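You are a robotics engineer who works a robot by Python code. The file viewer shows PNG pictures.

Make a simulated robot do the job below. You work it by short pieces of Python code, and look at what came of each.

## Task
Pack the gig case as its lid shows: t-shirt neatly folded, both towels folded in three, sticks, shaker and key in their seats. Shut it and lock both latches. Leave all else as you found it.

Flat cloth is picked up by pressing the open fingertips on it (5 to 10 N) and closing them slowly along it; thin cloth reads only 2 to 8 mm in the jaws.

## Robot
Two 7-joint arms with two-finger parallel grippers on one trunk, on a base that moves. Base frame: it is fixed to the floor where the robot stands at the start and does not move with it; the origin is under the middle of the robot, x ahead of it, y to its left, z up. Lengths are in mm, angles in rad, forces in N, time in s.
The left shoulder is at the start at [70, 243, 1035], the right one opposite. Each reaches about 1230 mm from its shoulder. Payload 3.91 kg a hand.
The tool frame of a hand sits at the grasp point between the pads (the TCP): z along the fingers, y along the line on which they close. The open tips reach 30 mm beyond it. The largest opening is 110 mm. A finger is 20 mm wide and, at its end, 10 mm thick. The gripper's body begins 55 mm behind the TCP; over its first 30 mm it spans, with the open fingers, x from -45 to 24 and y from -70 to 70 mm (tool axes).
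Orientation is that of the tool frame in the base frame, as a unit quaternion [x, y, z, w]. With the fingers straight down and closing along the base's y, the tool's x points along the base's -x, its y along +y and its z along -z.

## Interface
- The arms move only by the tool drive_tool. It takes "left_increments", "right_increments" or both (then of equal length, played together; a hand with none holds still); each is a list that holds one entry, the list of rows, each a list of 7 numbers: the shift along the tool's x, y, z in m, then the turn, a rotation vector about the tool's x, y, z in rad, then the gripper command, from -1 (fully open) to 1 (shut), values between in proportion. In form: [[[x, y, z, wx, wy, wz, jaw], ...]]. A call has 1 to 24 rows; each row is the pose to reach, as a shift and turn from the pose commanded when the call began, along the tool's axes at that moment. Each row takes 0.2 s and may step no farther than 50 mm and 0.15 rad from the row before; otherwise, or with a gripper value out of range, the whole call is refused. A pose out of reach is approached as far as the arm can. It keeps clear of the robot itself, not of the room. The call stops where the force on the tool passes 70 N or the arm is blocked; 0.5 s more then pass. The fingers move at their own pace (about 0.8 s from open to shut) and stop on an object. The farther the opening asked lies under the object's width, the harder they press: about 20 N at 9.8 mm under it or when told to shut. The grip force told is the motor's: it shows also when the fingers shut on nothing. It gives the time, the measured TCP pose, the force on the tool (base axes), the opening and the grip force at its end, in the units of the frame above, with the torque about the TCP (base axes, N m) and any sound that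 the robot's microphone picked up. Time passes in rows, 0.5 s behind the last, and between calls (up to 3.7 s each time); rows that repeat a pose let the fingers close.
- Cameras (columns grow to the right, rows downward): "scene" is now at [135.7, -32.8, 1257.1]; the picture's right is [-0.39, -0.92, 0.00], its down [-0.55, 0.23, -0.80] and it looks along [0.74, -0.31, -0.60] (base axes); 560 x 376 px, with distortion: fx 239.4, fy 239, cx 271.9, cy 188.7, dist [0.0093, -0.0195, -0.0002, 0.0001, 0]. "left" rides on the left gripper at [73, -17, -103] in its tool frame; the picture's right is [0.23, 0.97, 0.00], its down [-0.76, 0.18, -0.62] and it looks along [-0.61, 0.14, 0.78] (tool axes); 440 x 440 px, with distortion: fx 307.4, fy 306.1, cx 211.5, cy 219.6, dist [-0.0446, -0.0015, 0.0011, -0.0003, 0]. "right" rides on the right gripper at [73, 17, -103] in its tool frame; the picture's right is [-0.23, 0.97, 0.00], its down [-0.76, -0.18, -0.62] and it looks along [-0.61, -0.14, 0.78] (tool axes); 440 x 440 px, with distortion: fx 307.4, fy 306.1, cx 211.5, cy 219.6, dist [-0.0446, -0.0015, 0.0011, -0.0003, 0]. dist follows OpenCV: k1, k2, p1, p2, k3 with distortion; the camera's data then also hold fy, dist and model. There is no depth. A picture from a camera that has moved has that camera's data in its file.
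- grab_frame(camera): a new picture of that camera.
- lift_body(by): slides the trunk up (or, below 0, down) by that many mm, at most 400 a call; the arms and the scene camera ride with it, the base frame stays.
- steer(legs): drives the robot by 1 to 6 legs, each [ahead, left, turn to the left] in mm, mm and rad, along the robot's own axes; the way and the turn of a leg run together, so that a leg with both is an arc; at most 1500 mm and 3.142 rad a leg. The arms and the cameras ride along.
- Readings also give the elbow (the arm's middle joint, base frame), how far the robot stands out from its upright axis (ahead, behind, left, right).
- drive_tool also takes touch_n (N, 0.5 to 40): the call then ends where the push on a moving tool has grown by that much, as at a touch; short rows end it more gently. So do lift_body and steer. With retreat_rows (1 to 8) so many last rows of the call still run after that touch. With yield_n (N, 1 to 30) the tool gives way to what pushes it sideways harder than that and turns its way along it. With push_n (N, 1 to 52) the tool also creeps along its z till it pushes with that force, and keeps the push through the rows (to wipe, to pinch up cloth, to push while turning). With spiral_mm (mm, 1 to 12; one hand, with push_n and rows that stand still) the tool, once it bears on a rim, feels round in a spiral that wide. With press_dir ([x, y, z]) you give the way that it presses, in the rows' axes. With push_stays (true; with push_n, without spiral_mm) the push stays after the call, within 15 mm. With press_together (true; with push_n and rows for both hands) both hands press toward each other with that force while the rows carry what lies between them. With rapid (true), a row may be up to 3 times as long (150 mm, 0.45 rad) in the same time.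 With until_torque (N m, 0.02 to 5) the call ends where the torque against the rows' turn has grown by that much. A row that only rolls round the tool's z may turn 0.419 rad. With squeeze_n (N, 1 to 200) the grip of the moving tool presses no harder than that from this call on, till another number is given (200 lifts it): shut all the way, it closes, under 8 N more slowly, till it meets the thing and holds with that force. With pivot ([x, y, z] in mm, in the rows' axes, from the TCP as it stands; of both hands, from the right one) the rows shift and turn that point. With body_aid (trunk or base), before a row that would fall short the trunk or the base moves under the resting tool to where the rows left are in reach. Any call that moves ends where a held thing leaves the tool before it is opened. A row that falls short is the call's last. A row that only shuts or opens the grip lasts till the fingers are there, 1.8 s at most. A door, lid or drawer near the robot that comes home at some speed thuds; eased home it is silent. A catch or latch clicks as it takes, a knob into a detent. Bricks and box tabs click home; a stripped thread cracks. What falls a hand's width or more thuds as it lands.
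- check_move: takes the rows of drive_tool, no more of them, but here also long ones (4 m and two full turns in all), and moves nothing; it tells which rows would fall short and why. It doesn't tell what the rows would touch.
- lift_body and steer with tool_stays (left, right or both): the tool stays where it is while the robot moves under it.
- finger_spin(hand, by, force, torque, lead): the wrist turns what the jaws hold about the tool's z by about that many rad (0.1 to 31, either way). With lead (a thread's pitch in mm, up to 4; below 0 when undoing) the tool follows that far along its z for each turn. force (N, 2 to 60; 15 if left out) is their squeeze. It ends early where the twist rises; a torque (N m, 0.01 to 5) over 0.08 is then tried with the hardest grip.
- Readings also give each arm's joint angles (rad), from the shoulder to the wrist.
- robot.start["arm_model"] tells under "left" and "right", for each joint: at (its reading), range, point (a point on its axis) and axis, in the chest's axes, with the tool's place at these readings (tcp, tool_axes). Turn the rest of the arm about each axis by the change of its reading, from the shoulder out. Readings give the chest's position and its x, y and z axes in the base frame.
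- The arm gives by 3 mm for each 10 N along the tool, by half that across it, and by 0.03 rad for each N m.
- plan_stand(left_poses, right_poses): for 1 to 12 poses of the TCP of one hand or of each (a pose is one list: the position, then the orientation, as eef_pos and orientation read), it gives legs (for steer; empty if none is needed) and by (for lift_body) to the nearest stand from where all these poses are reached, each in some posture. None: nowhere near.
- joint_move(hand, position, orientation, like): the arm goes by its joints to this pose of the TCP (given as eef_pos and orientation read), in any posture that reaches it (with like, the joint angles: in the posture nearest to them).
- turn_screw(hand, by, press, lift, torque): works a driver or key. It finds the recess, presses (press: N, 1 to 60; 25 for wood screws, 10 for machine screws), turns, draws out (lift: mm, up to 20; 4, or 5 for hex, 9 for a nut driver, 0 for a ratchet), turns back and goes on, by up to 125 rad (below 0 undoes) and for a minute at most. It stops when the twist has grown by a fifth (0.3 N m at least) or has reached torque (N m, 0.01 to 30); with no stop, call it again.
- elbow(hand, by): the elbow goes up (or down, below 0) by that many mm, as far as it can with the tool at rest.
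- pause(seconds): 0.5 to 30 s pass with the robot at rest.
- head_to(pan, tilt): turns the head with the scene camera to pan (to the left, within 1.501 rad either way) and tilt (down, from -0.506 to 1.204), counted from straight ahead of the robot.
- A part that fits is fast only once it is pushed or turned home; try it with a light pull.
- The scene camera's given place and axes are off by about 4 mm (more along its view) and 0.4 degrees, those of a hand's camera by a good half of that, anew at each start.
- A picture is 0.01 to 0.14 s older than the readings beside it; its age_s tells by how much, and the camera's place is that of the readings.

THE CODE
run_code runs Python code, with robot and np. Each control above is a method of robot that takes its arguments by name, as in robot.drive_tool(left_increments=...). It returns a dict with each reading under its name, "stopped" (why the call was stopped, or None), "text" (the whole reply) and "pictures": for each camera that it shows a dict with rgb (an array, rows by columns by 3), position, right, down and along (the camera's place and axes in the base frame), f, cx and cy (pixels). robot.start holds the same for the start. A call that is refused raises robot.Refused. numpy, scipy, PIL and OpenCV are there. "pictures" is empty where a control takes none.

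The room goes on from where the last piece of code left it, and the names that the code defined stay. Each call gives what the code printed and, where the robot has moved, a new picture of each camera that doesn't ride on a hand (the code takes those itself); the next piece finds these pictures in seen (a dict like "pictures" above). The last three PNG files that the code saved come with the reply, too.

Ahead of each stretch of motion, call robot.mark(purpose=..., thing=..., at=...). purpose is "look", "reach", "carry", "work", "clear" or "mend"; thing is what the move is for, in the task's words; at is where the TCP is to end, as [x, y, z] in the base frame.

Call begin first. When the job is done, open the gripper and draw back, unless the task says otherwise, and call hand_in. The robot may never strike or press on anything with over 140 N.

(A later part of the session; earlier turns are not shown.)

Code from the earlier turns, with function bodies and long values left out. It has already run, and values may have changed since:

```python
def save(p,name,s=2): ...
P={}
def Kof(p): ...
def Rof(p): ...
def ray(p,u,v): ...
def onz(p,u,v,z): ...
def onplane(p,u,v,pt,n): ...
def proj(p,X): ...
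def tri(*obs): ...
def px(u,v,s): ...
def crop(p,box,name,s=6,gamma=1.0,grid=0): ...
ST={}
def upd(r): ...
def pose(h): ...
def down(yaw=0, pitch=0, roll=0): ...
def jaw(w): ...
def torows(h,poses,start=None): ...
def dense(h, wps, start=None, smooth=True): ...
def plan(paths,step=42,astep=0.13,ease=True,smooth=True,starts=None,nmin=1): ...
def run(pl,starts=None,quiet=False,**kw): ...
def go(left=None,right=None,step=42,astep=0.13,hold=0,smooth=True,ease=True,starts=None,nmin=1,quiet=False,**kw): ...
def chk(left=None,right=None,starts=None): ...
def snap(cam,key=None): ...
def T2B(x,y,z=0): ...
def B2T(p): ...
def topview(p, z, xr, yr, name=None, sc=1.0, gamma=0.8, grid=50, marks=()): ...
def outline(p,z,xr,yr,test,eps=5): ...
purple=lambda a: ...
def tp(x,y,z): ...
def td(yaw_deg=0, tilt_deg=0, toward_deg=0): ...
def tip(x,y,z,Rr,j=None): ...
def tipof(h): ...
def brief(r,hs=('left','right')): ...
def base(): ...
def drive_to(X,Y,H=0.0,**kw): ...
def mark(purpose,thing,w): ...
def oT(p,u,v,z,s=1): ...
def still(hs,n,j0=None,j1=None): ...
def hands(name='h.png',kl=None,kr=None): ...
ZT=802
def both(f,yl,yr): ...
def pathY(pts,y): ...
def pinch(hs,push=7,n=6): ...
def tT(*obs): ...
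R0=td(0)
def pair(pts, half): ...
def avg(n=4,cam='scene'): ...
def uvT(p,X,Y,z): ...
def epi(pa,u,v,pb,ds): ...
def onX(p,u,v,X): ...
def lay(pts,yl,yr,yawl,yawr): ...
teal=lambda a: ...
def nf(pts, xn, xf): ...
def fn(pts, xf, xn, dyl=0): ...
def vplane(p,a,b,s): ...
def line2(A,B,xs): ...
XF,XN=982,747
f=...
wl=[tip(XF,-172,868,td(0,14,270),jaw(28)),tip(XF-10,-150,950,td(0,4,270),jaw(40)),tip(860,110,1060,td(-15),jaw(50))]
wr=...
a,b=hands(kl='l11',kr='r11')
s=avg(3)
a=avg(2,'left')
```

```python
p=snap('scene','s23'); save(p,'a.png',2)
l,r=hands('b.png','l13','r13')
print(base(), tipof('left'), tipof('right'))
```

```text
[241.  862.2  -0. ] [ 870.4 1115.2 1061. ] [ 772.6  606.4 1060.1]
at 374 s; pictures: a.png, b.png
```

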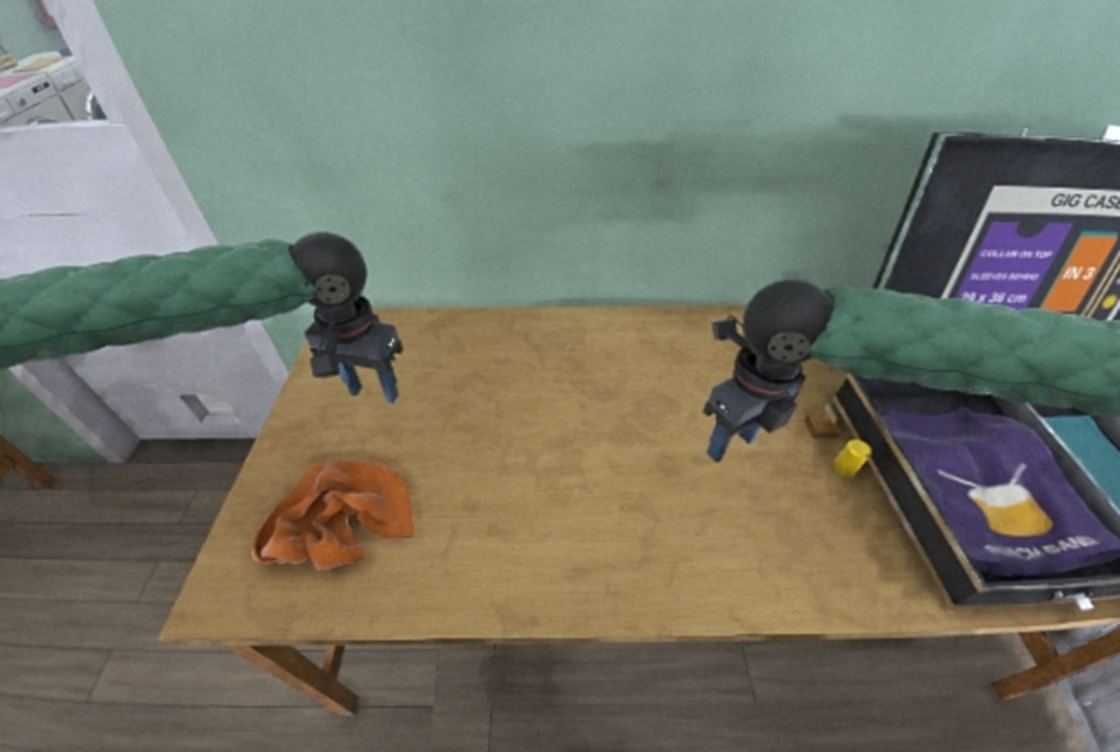

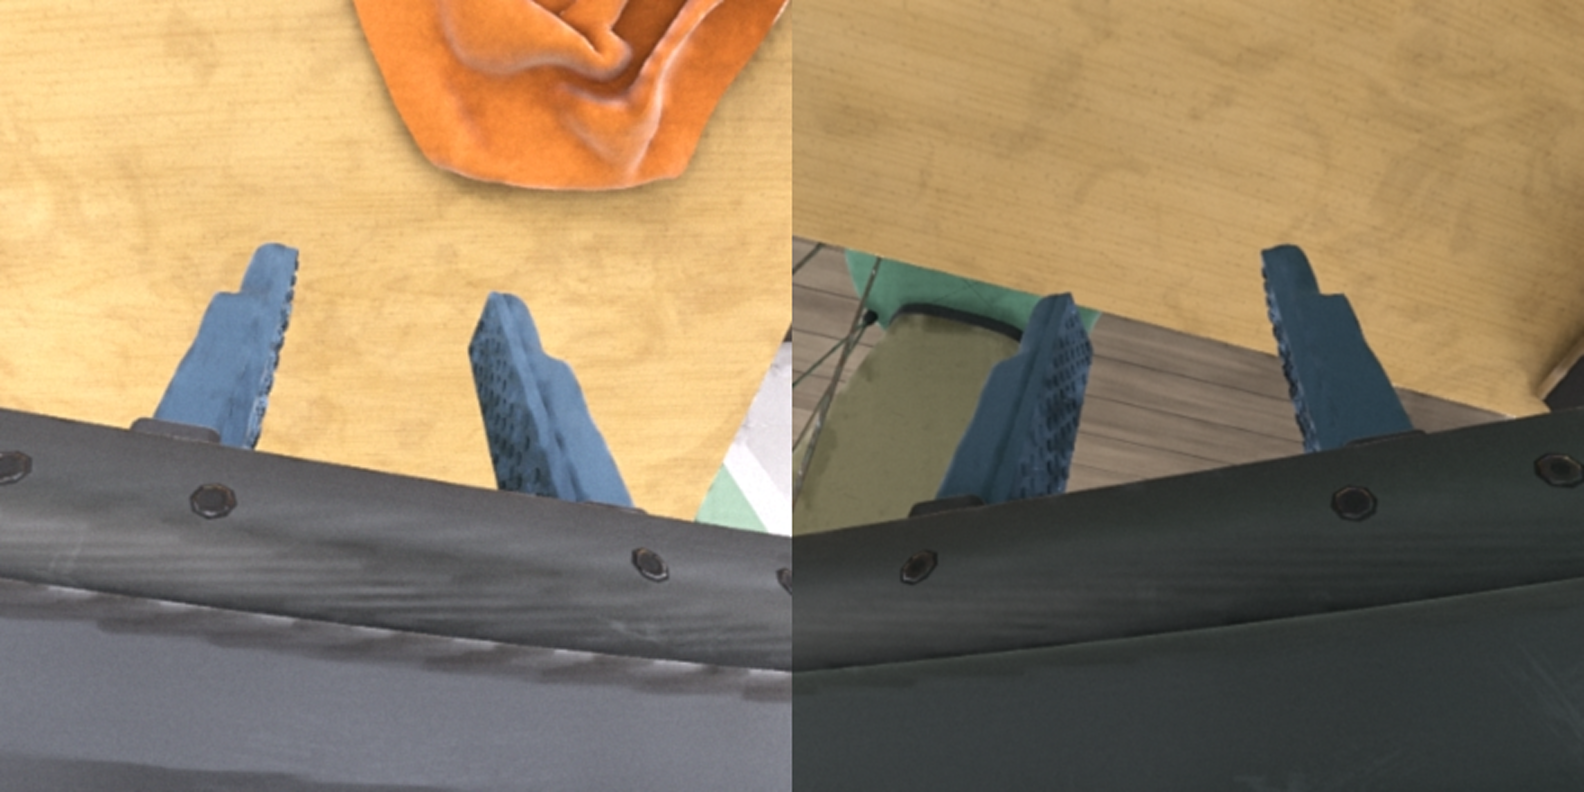

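```python
topview(P['s23'],806,(680,980),(1020,1400),'a.png',sc=2.5)
topview(P['l4'],806,(680,980),(1020,1400),'b.png',sc=2.5)
crop(P['s23'],(115,215,220,295),'c.png',s=9,gamma=0.8)
print([k for k in ST.keys()])
print(ST['left_joints'] if 'left_joints' in ST else '')
```

```text
['stopped', 'text', 'clock', 'left_eef_pos', 'left_orientation', 'left_wrist_force', 'left_wrist_torque', 'left_gripper_width', 'left_grasp_force', 'left_joint angles', 'left_elbow', 'right_eef_pos', 'right_orientation', 'right_wrist_force', 'right_wrist_torque', 'right_gripper_width', 'right_grasp_force', 'right_joint angles', 'right_elbow', 'trunk travel left (down, up)', 'robot x, y, heading', 'stands out', 'chest position', 'chest axes', 'head pan, tilt', "left joints allow a turn about the tool's z of", "right joints allow a turn about the tool's z of", 'left_mean force', 'right_mean force']
at 374 s; pictures: a.png, b.png, c.png
```

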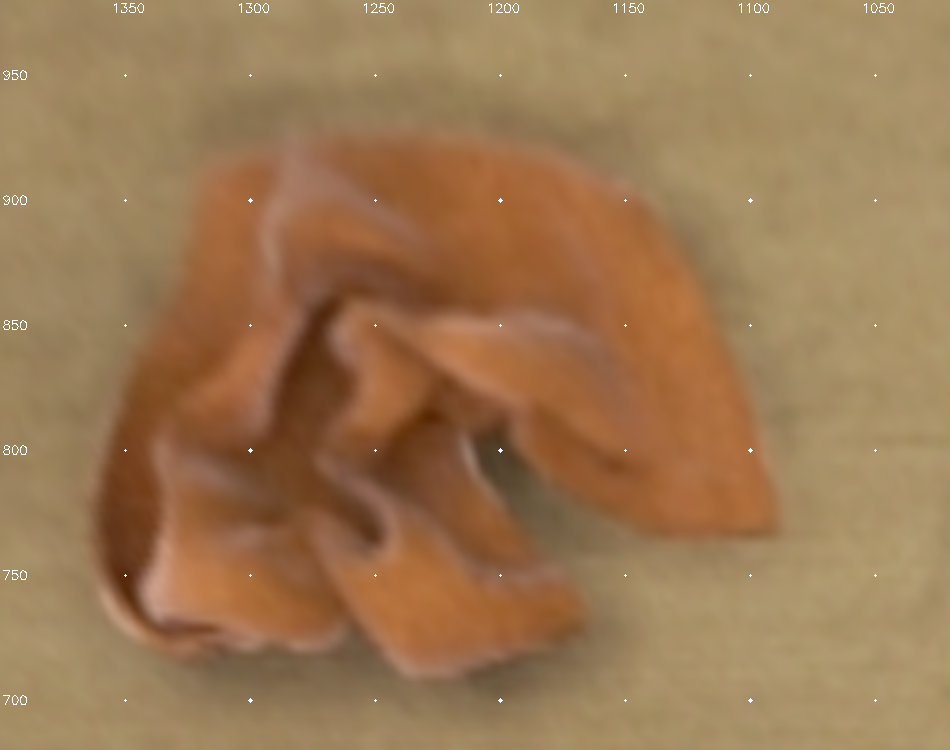

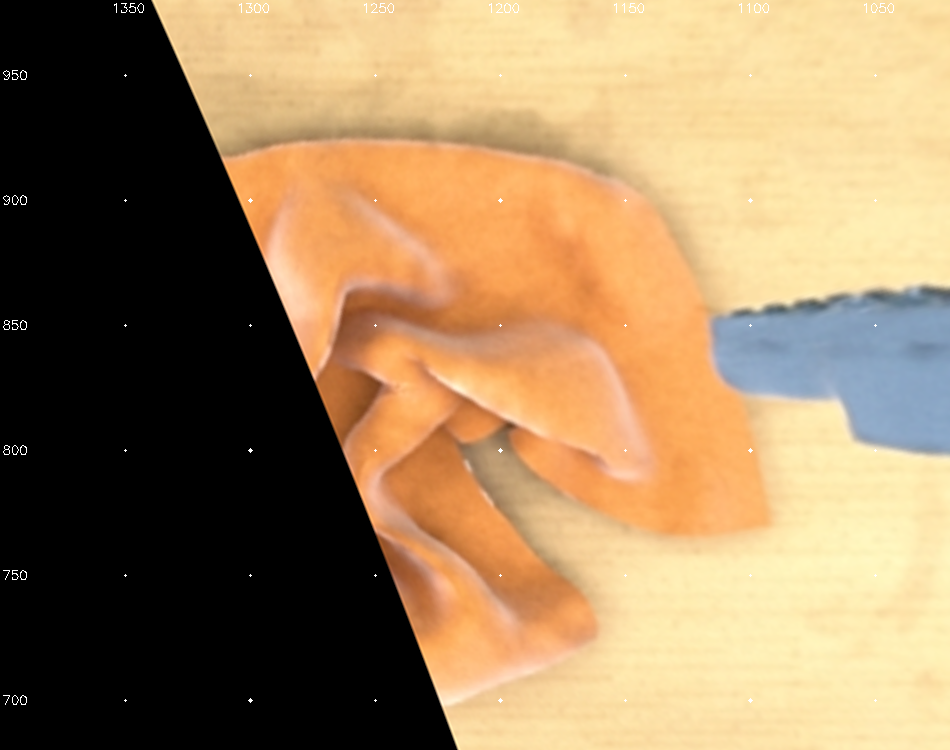

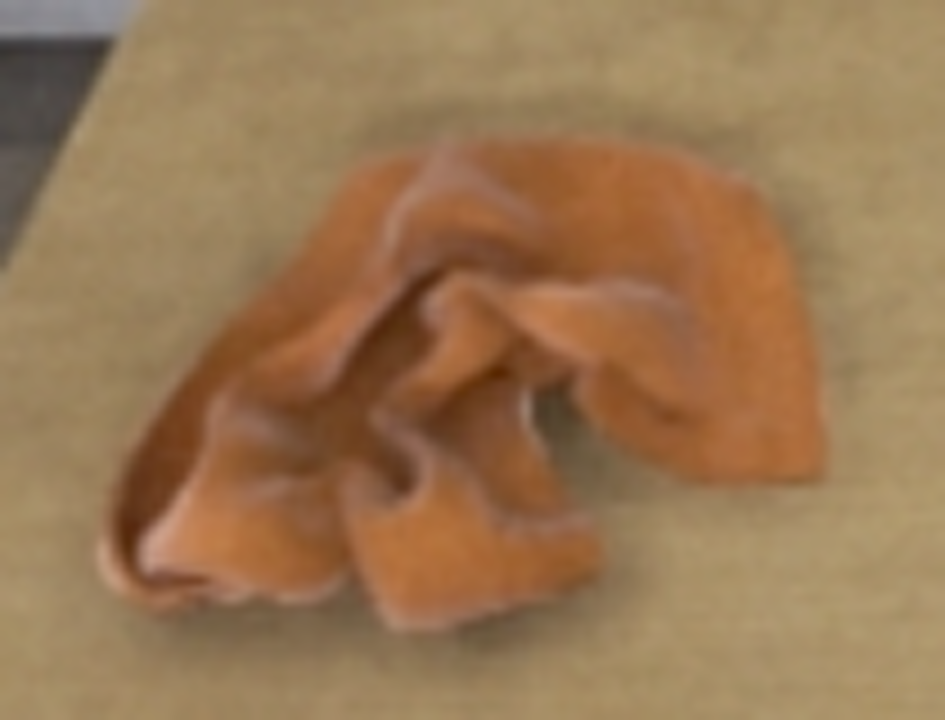

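```python
print(ST["left joints allow a turn about the tool's z of"],ST["right joints allow a turn about the tool's z of"])
w=[tip(797,1117,900,td(-90),jaw(44))]
r=chk(left=w)
if 'short' not in r['text'] or True:
    mark('reach','orange towel',tip(795,1117,808,td(-90)))
    go(left=w)
l,r=hands('b.png','l14','r14')
topview(P['l14'],806,(680,900),(1040,1260),'a.png',sc=4)
```

```text
[3.84, -2.094] [5.411, -0.524]
every row is in reach
t=377.6 stopped=None
 left tipT [ 796.7 1118.4  899.3] zdir [(-0.0), (0.0), (-1.0)] xdir [(0.0), (1.0), (0.0)] F_T [ 0.1 -0.2 -0.5] Tq [0.03, 0.01, 0.01] w 43.6 g 0.0 elbowT [ 603. 1552. 1295.] j [1.262, 1.044, -1.815, 2.185, 1.127, -1.258, -0.333]
 left joints allow a turn about the tool's z of: [2.793, -3.491]
at 378 s; pictures: scene, b.png, a.png
```

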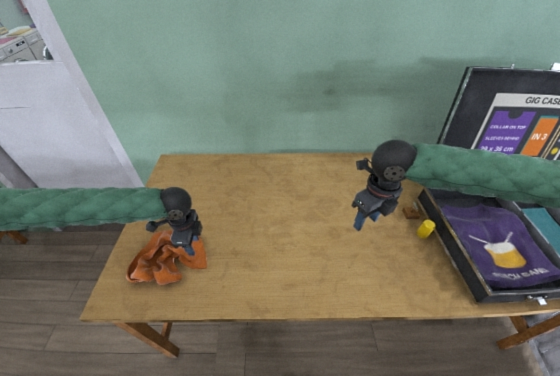

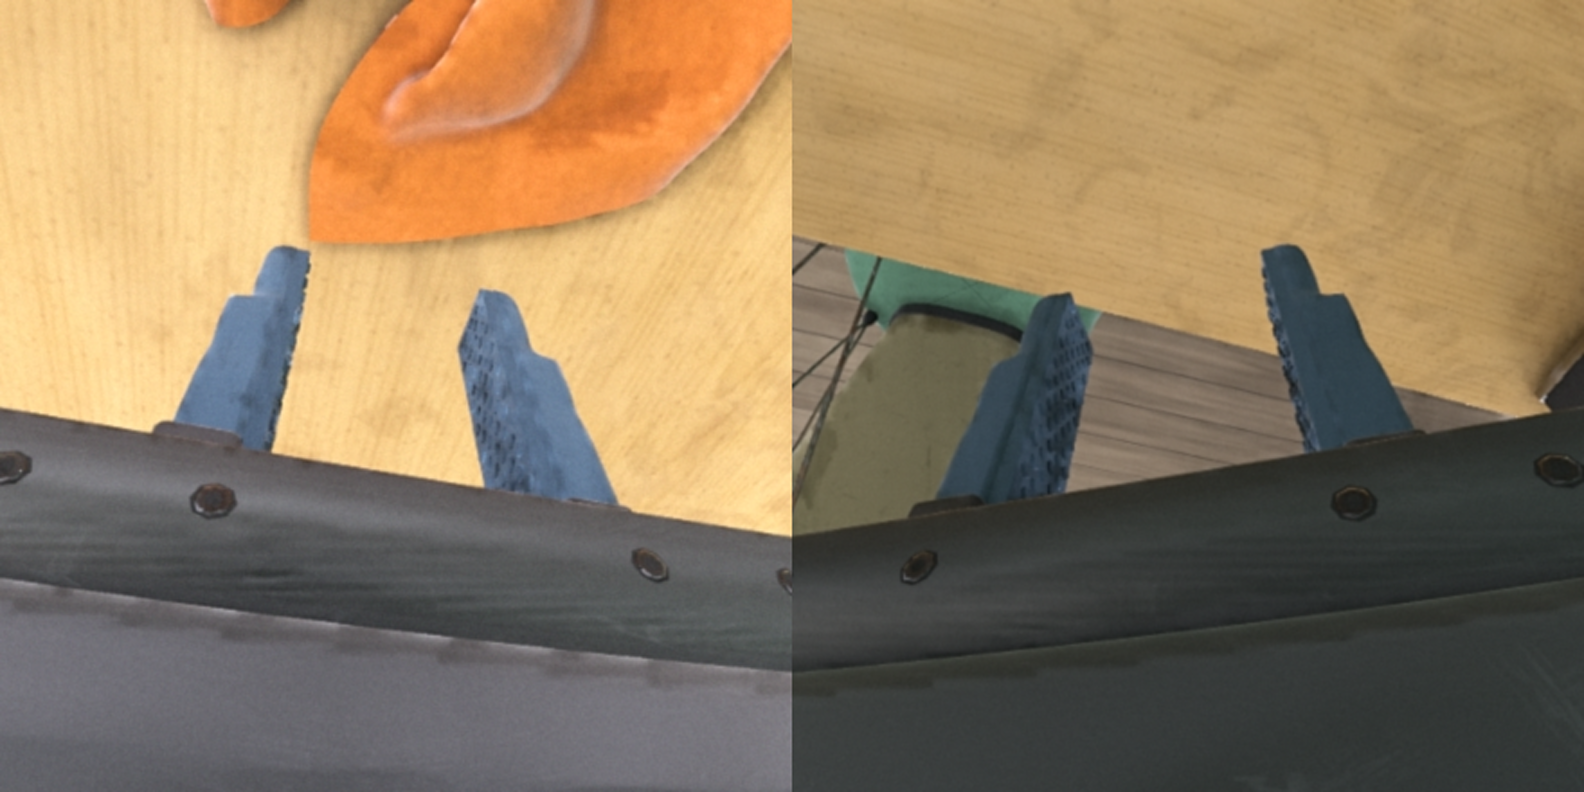

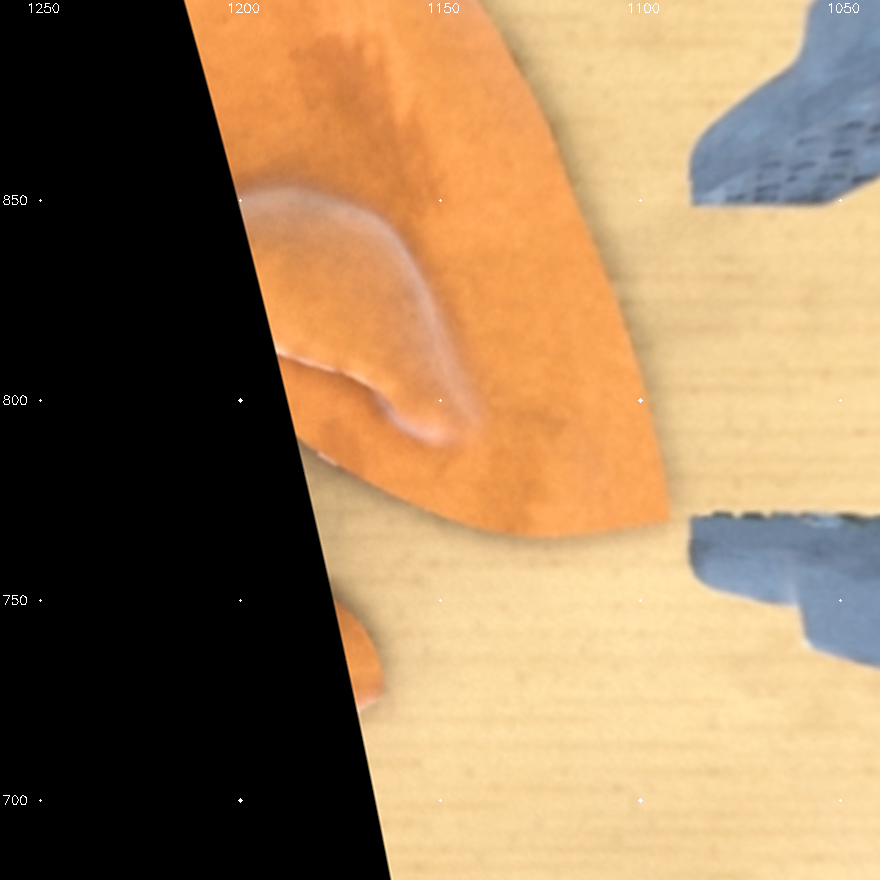

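```python
go(left=[tip(797,1118,809,td(-90),jaw(44))],quiet=True)
mark('work','orange towel',tip(797,1118,803,td(-90)))
pinch(('left',),8,4)
print(ST['left_gripper_width'])
if ST['left_gripper_width']>1.5:
    mark('work','orange towel',tip(950,1120,930,td(-5)))
    go(left=[tip(815,1112,870,td(-80)),tip(890,1105,915,td(-42)),tip(950,1120,930,td(-5))])
p=snap('scene','s24'); l,r=hands('b.png','l15','r15')
crop(p,(100,170,260,310),'a.png',s=6,gamma=0.8)
```

```text
t=379.6 stopped=None
 left tipT [ 797.6 1117.3  803.6] zdir [(0.01), (0.0), (-1.0)] xdir [(0.0), (1.0), (0.0)] F_T [-0.4  1.3  7.1] Tq [0.05, 0.03, 0.01] w 43.6 g 0.0 elbowT [ 616. 1531. 1251.] j [1.15, 0.981, -1.859, 2.063, 1.009, -1.148, -0.321]
 left joints allow a turn about the tool's z of: [2.967, -3.491]
t=386.1 stopped=None
 left tipT [ 798.3 1117.3  803.5] zdir [(0.01), (-0.01), (-1.0)] xdir [(0.0), (1.0), (-0.01)] F_T [ 1.1 -1.   8. ] Tq [0.03, -0.02, 0.01] w 6.8 g 8.0 elbowT [ 614. 1532. 1251.] j [1.148, 0.984, -1.854, 2.063, 1.012, -1.14, -0.326]
 left joints allow a turn about the tool's z of: [2.967, -3.491]
6.8
t=389.2 stopped=None
 left tipT [ 949.9 1120.2  925.6] zdir [(-0.0), (0.01), (-1.0)] xdir [(-1.0), (0.08), (0.0)] F_T [-0.3 -0.1 -0.5] Tq [0.04, -0.04, -0.03] w 6.1 g 6.7 elbowT [ 650. 1511. 1270.] j [1.211, 0.923, -1.581, 1.888, 1.258, -1.36, 0.927]
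 left joints allow a turn about the tool's z of: [3.84, -2.094]
at 389 s; pictures: scene, b.png, a.png
```

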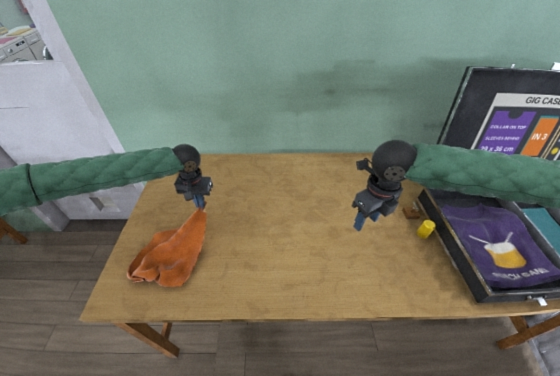

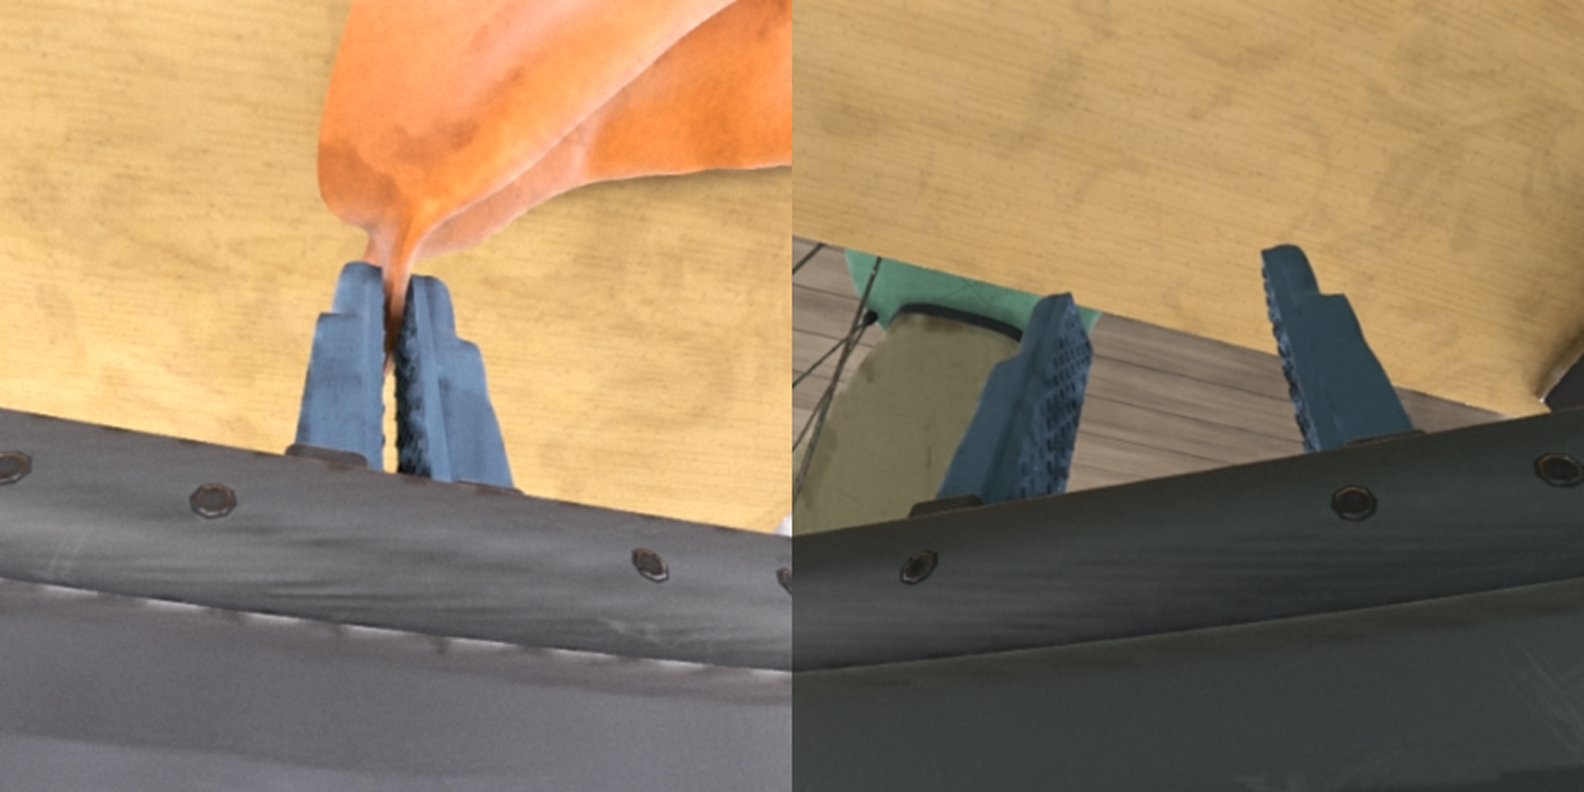

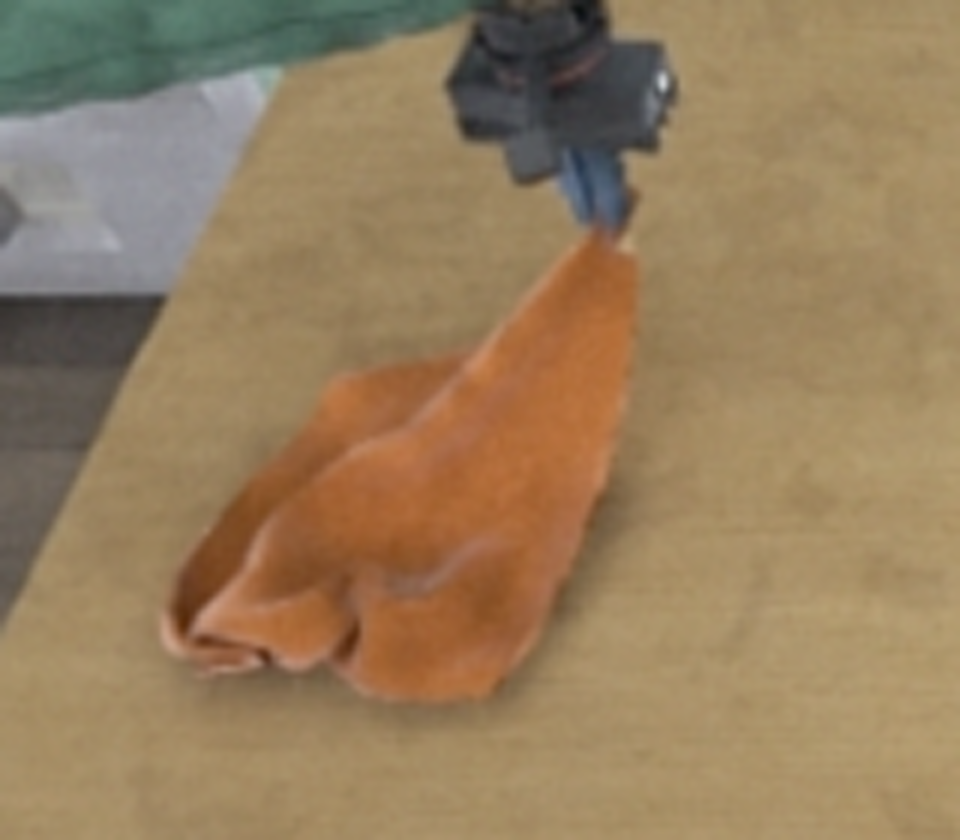

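```python
p=avg(6,'scene') 
P['s24']=p
topview(p,806,(660,1000),(1050,1400),'a.png',sc=2.6)
crop(p,(140,245,215,300),'b.png',s=13,gamma=0.9)
print(oT(p,181.3,285,806))
for yaw,til,to in ((-150,0,0),(-165,0,0),(-180,0,0)):
    chk(right=[tip(740,1180,830,td(yaw,til,to))])
```

```text
[ 707.7 1159.7  806. ]
every row is in reach
every row is in reach
every row is in reach
at 389 s; pictures: scene, a.png, b.png
```

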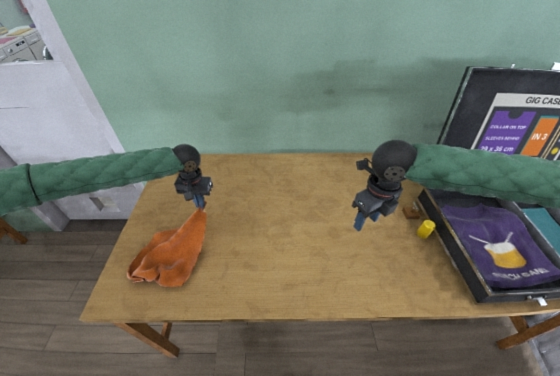

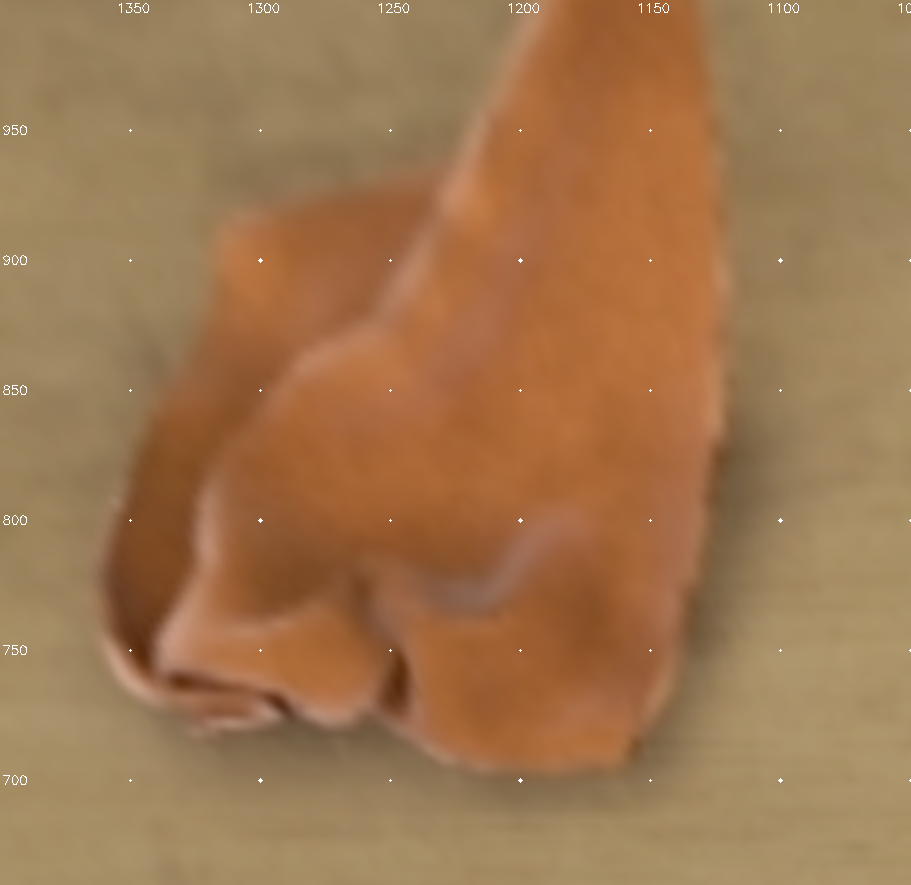

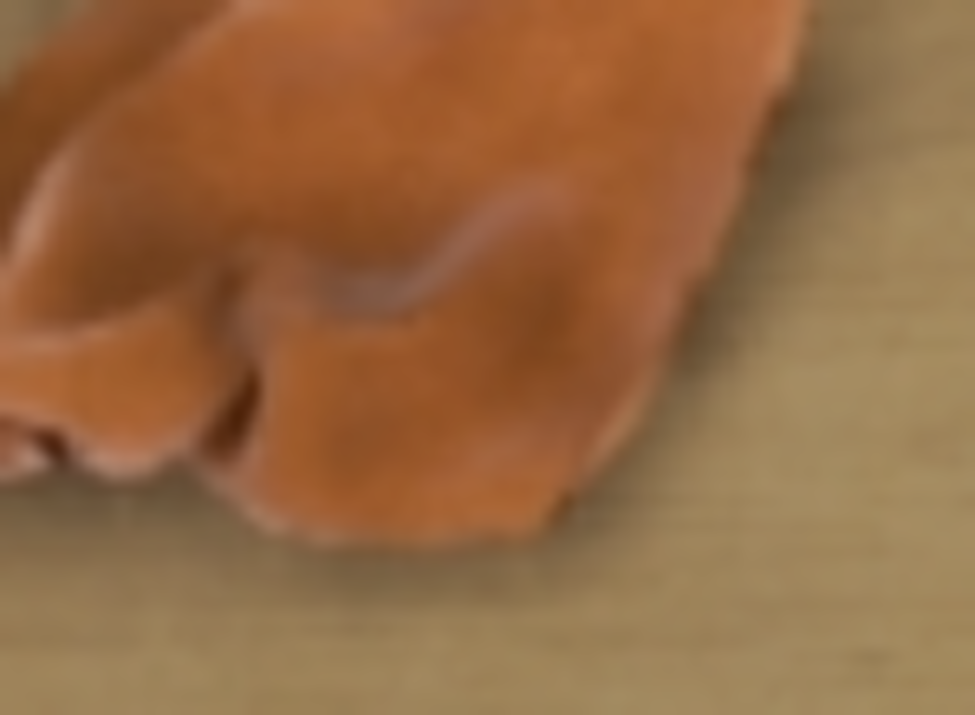

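```python
w=[tip(720,900,1010,td(-160),jaw(46)),tip(712,1150,915,td(-172),jaw(44))]
r=chk(right=w)
if 'every row' in r['text']:
    mark('reach','orange towel',tip(730,1180,810,td(-172)))
    go(right=w)
l,r=hands('b.png','l16','r16')
topview(P['r16'],806,(660,860),(1070,1300),'a.png',sc=4)
```

```text
every row is in reach
t=392.8 stopped=None
 right tipT [ 712.  1151.1  914.3] zdir [(-0.0), (-0.0), (-1.0)] xdir [(0.99), (0.14), (-0.0)] F_T [0.1 0.5 0.9] Tq [-0.07, -0.01, 0.0] w 43.2 g 0.0 elbowT [ 789.  654. 1144.] j [1.093, -0.002, -1.66, 1.805, 1.077, -1.604, -1.473]
 right joints allow a turn about the tool's z of: [4.887, -1.571]
at 393 s; pictures: scene, b.png, a.png
```

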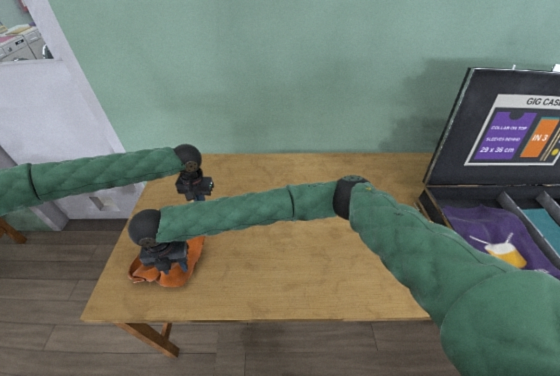

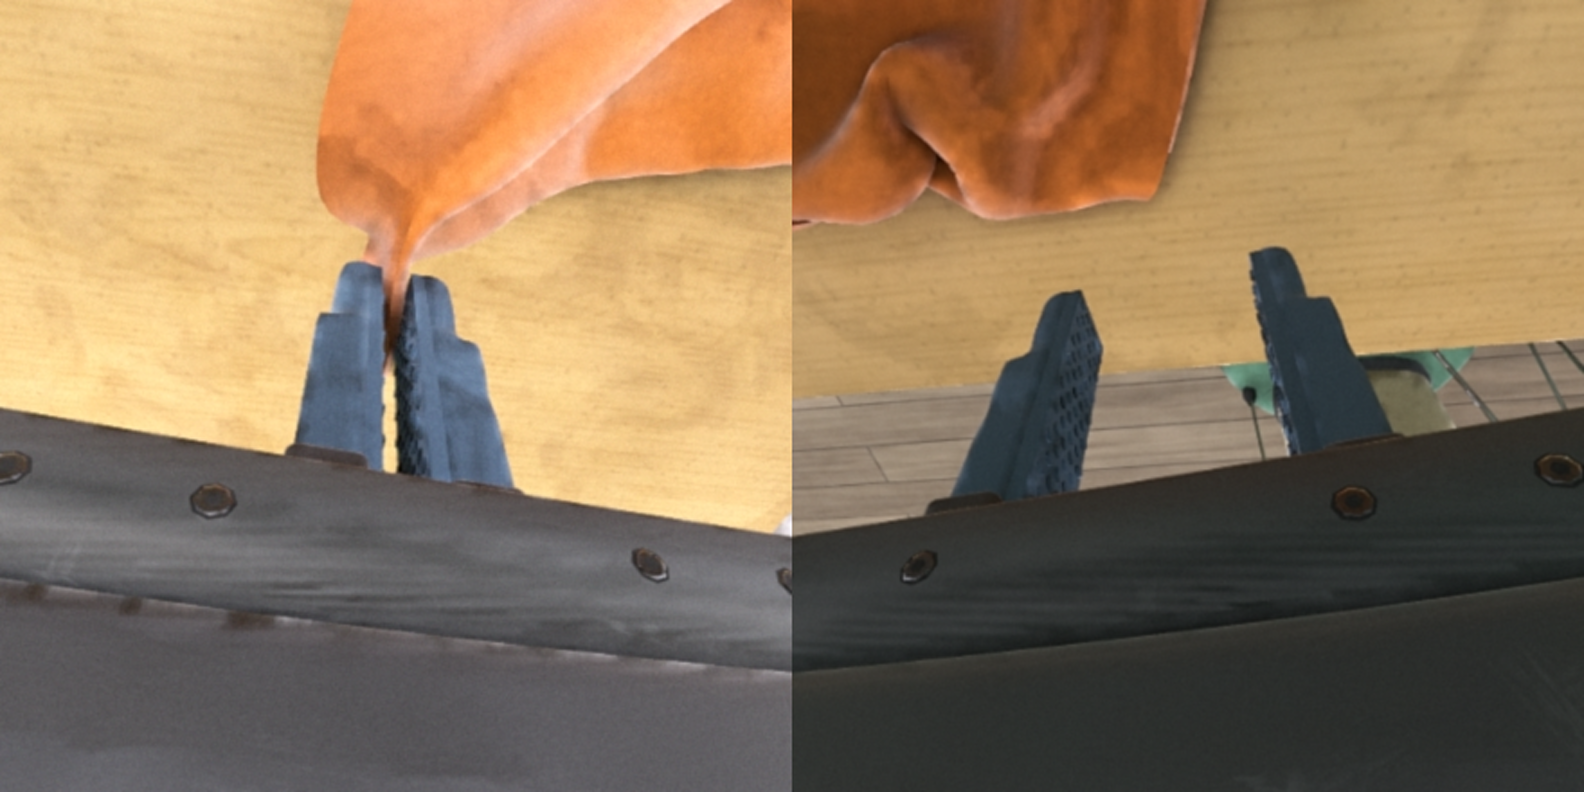

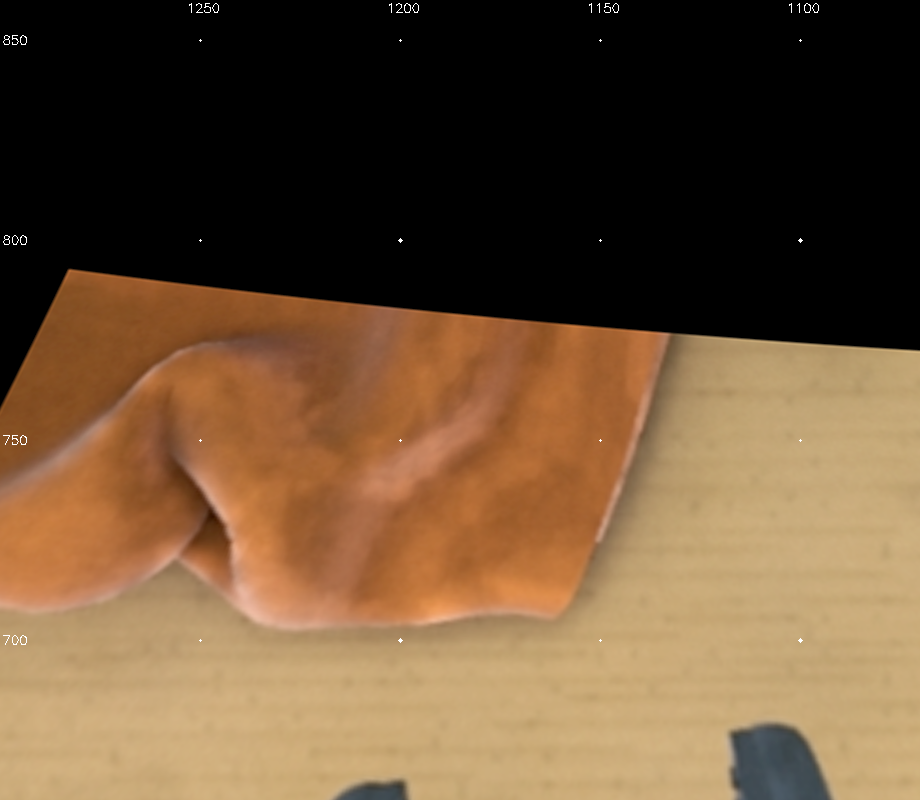

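```python
wl=[tip(960,1110,1000,td(-5)),tip(980,1070,1200,td(-5)),tip(985,1040,1345,td(-5))]
for wr in ([tip(715,1020,990,td(-160,15,60)),tip(780,880,1080,td(-130,50,70)),tip(880,820,1130,td(-105,85,75),jaw(55))],
           [tip(715,1020,990,td(-165,15,30)),tip(740,930,1070,td(-155,45,30)),tip(790,900,1120,td(-145,75,35),jaw(55))]):
    r=chk(left=wl,right=wr)
    if 'every row' in r['text']: break
print(wr[-1][0])
if 'every row' in r['text']:
    mark('work','orange towel',wl[-1])
    go(left=wl,right=wr,step=38)
```

```text
every row is in reach
[ 700.5  946.6 1132.6]
t=397.4 stopped=None
 left tipT [ 985.4 1038.6 1345.2] zdir [(-0.0), (-0.0), (-1.0)] xdir [(-1.0), (0.09), (0.0)] F_T [-0.  -0.2 -1. ] Tq [0.04, -0.03, -0.02] w 6.1 g 6.2 elbowT [ 722. 1457. 1452.] j [1.696, 0.782, -1.386, 1.855, 1.73, -1.801, 1.019]
 right tipT [ 878.9  818.  1129.4] zdir [(0.26), (0.96), (-0.08)] xdir [(0.03), (0.08), (1.0)] F_T [0.3 1.9 1.1] Tq [-0.11, -0.04, -0.01] w 55.1 g 0.0 elbowT [ 607.  175. 1303.] j [1.299, 1.023, -1.773, 2.164, 0.679, 0.218, -2.646]
 left joints allow a turn about the tool's z of: [4.014, -1.92] | right joints allow a turn about the tool's z of: [6.109, -2.094]
at 398 s; pictures: scene
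```

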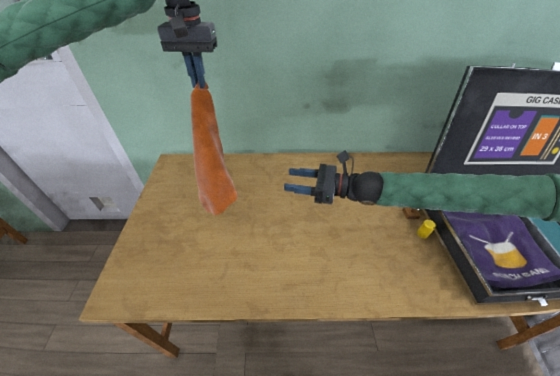

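```python
p=snap('scene','s25'); l,r=hands('b.png','l17','r17')
crop(p,(160,70,270,230),'a.png',s=6,gamma=0.8,grid=10)
crop(r,(60,0,330,260),'c.png',s=4,gamma=0.7,grid=20)
```

```text
at 402 s; pictures: b.png, a.png, c.png
```

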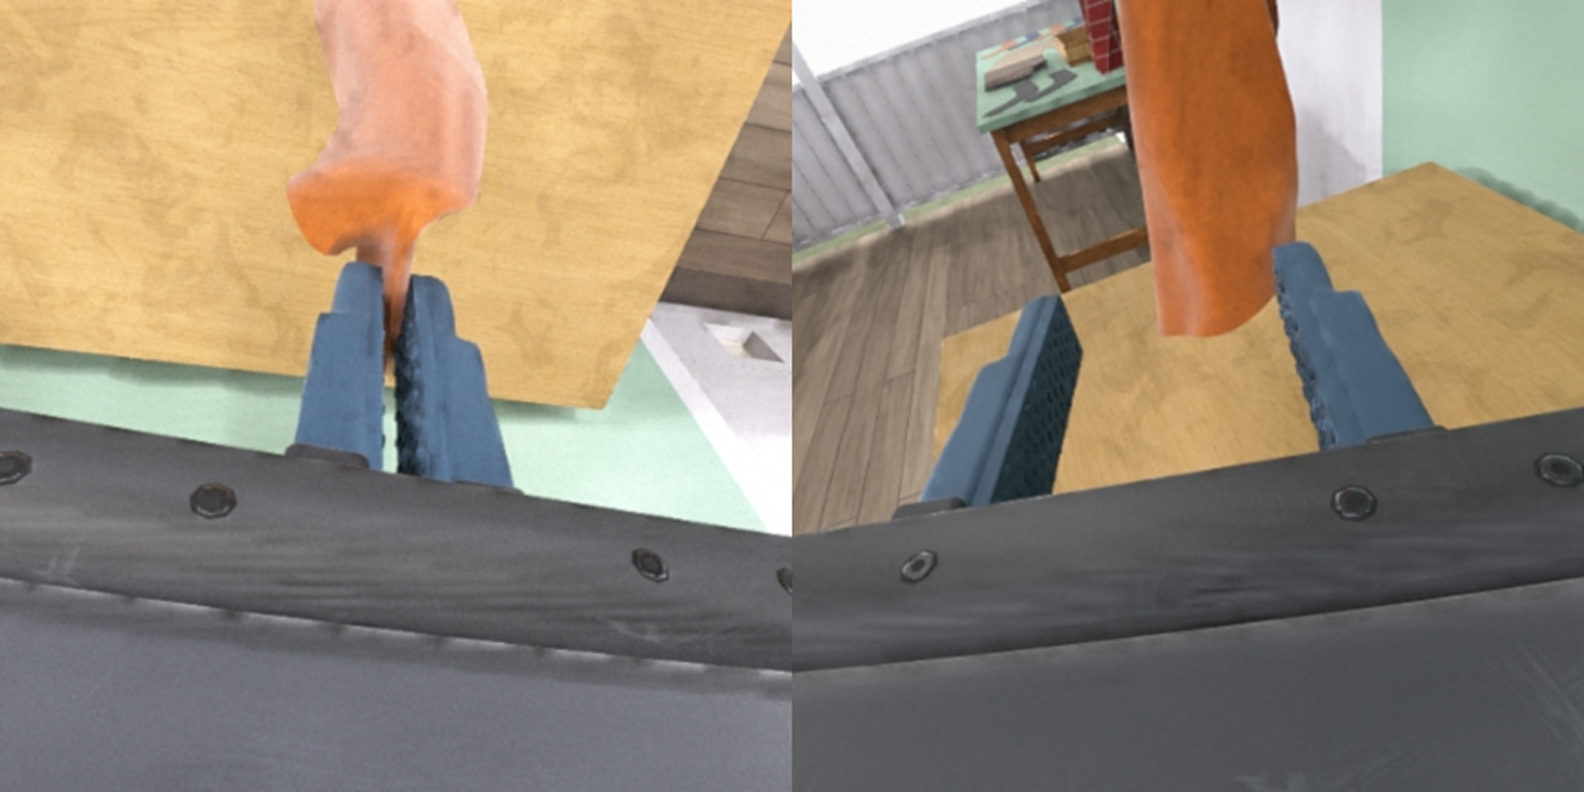

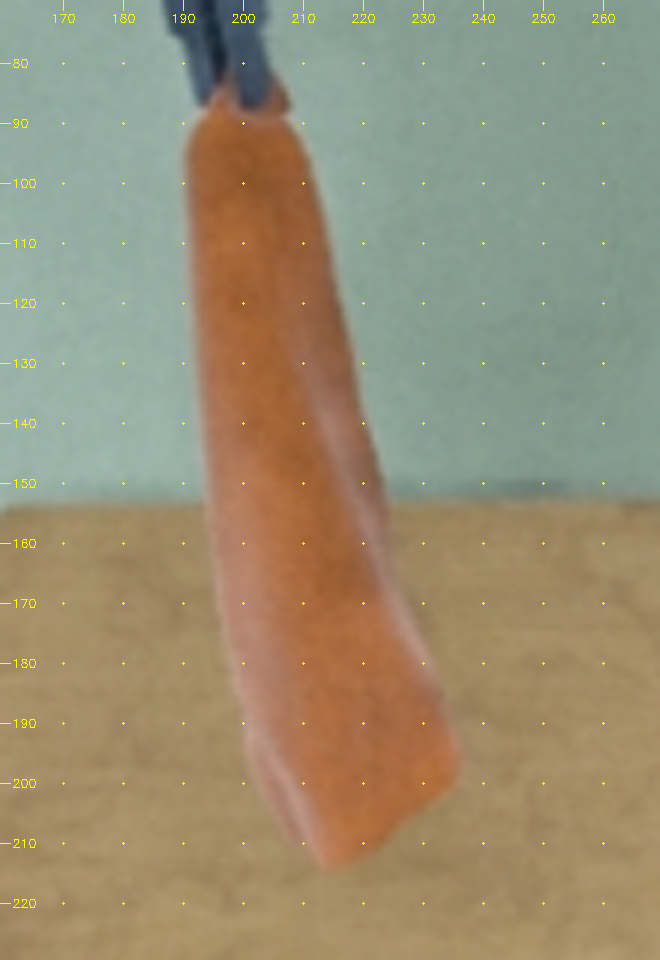

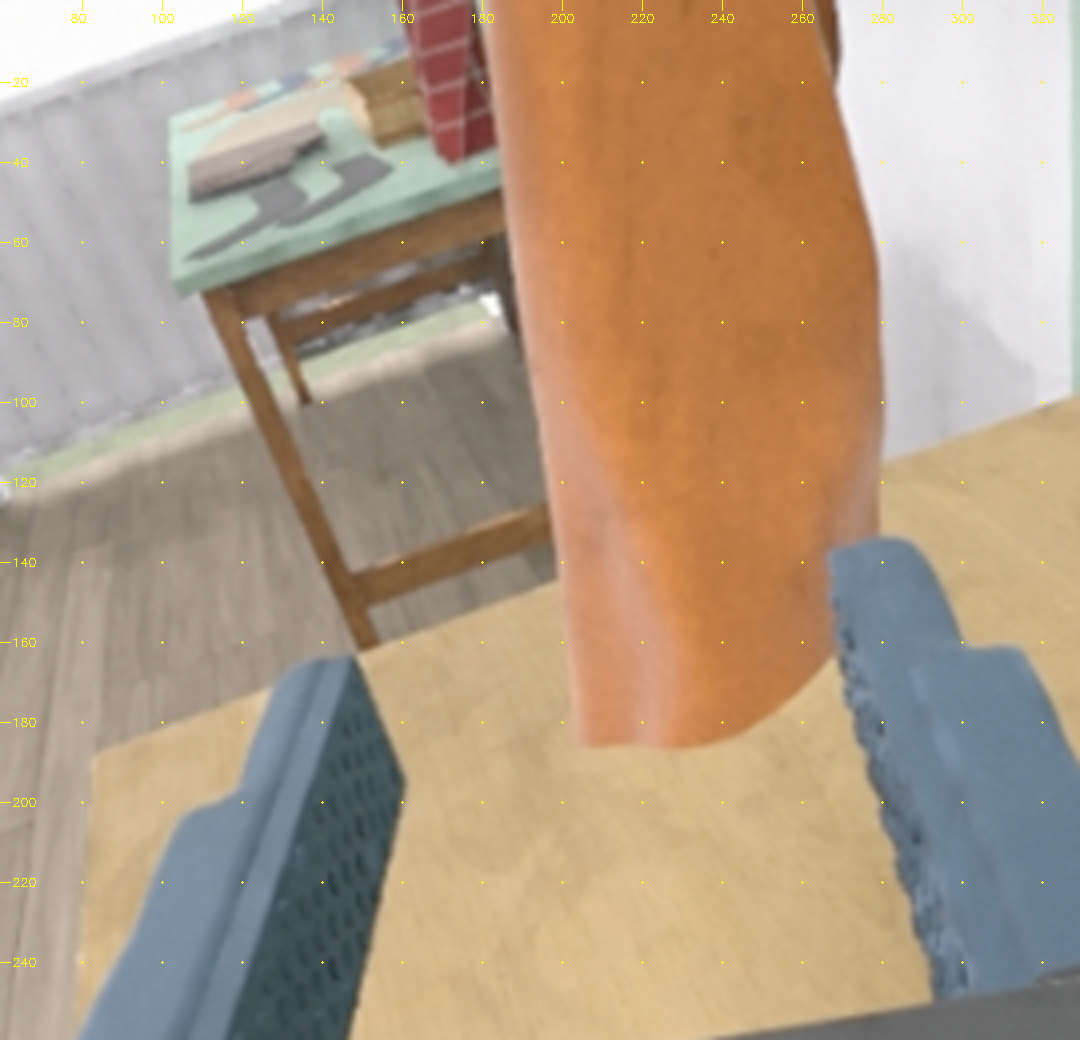

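```python
print(tT((P['s25'],214,214),(P['r17'],204,186)))
mark('work','orange towel',tip(985,1040,1345,td(-125)))
go(left=[tip(985,1040,1345,td(-65)),tip(985,1040,1345,td(-125))],astep=0.15)
```

```text
([891.3, 1054.4, 951.0], [0.1, 0.1])
t=405.5 stopped=None
 left tipT [ 985.2 1039.7 1345.2] zdir [(-0.0), (0.0), (-1.0)] xdir [(0.58), (0.82), (0.0)] F_T [-0.1 -0.3 -0.9] Tq [0.03, -0.01, 0.02] w 6.1 g 6.0 elbowT [ 724. 1456. 1446.] j [1.676, 0.78, -1.361, 1.857, 1.716, -1.819, -1.075]
 left joints allow a turn about the tool's z of: [1.92, -4.014]
at 406 s; pictures: scene
```

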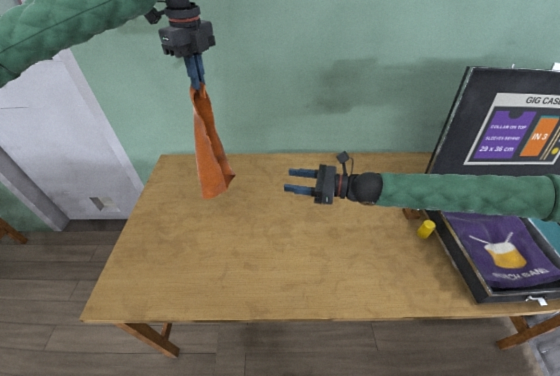

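```python
p=snap('scene','s26'); l,r=hands('b.png','l18','r18')
crop(p,(160,70,270,230),'a.png',s=6,gamma=0.8,grid=10)
crop(r,(120,0,390,260),'c.png',s=4,gamma=0.7,grid=20)
```

```text
at 408 s; pictures: b.png, a.png, c.png
```

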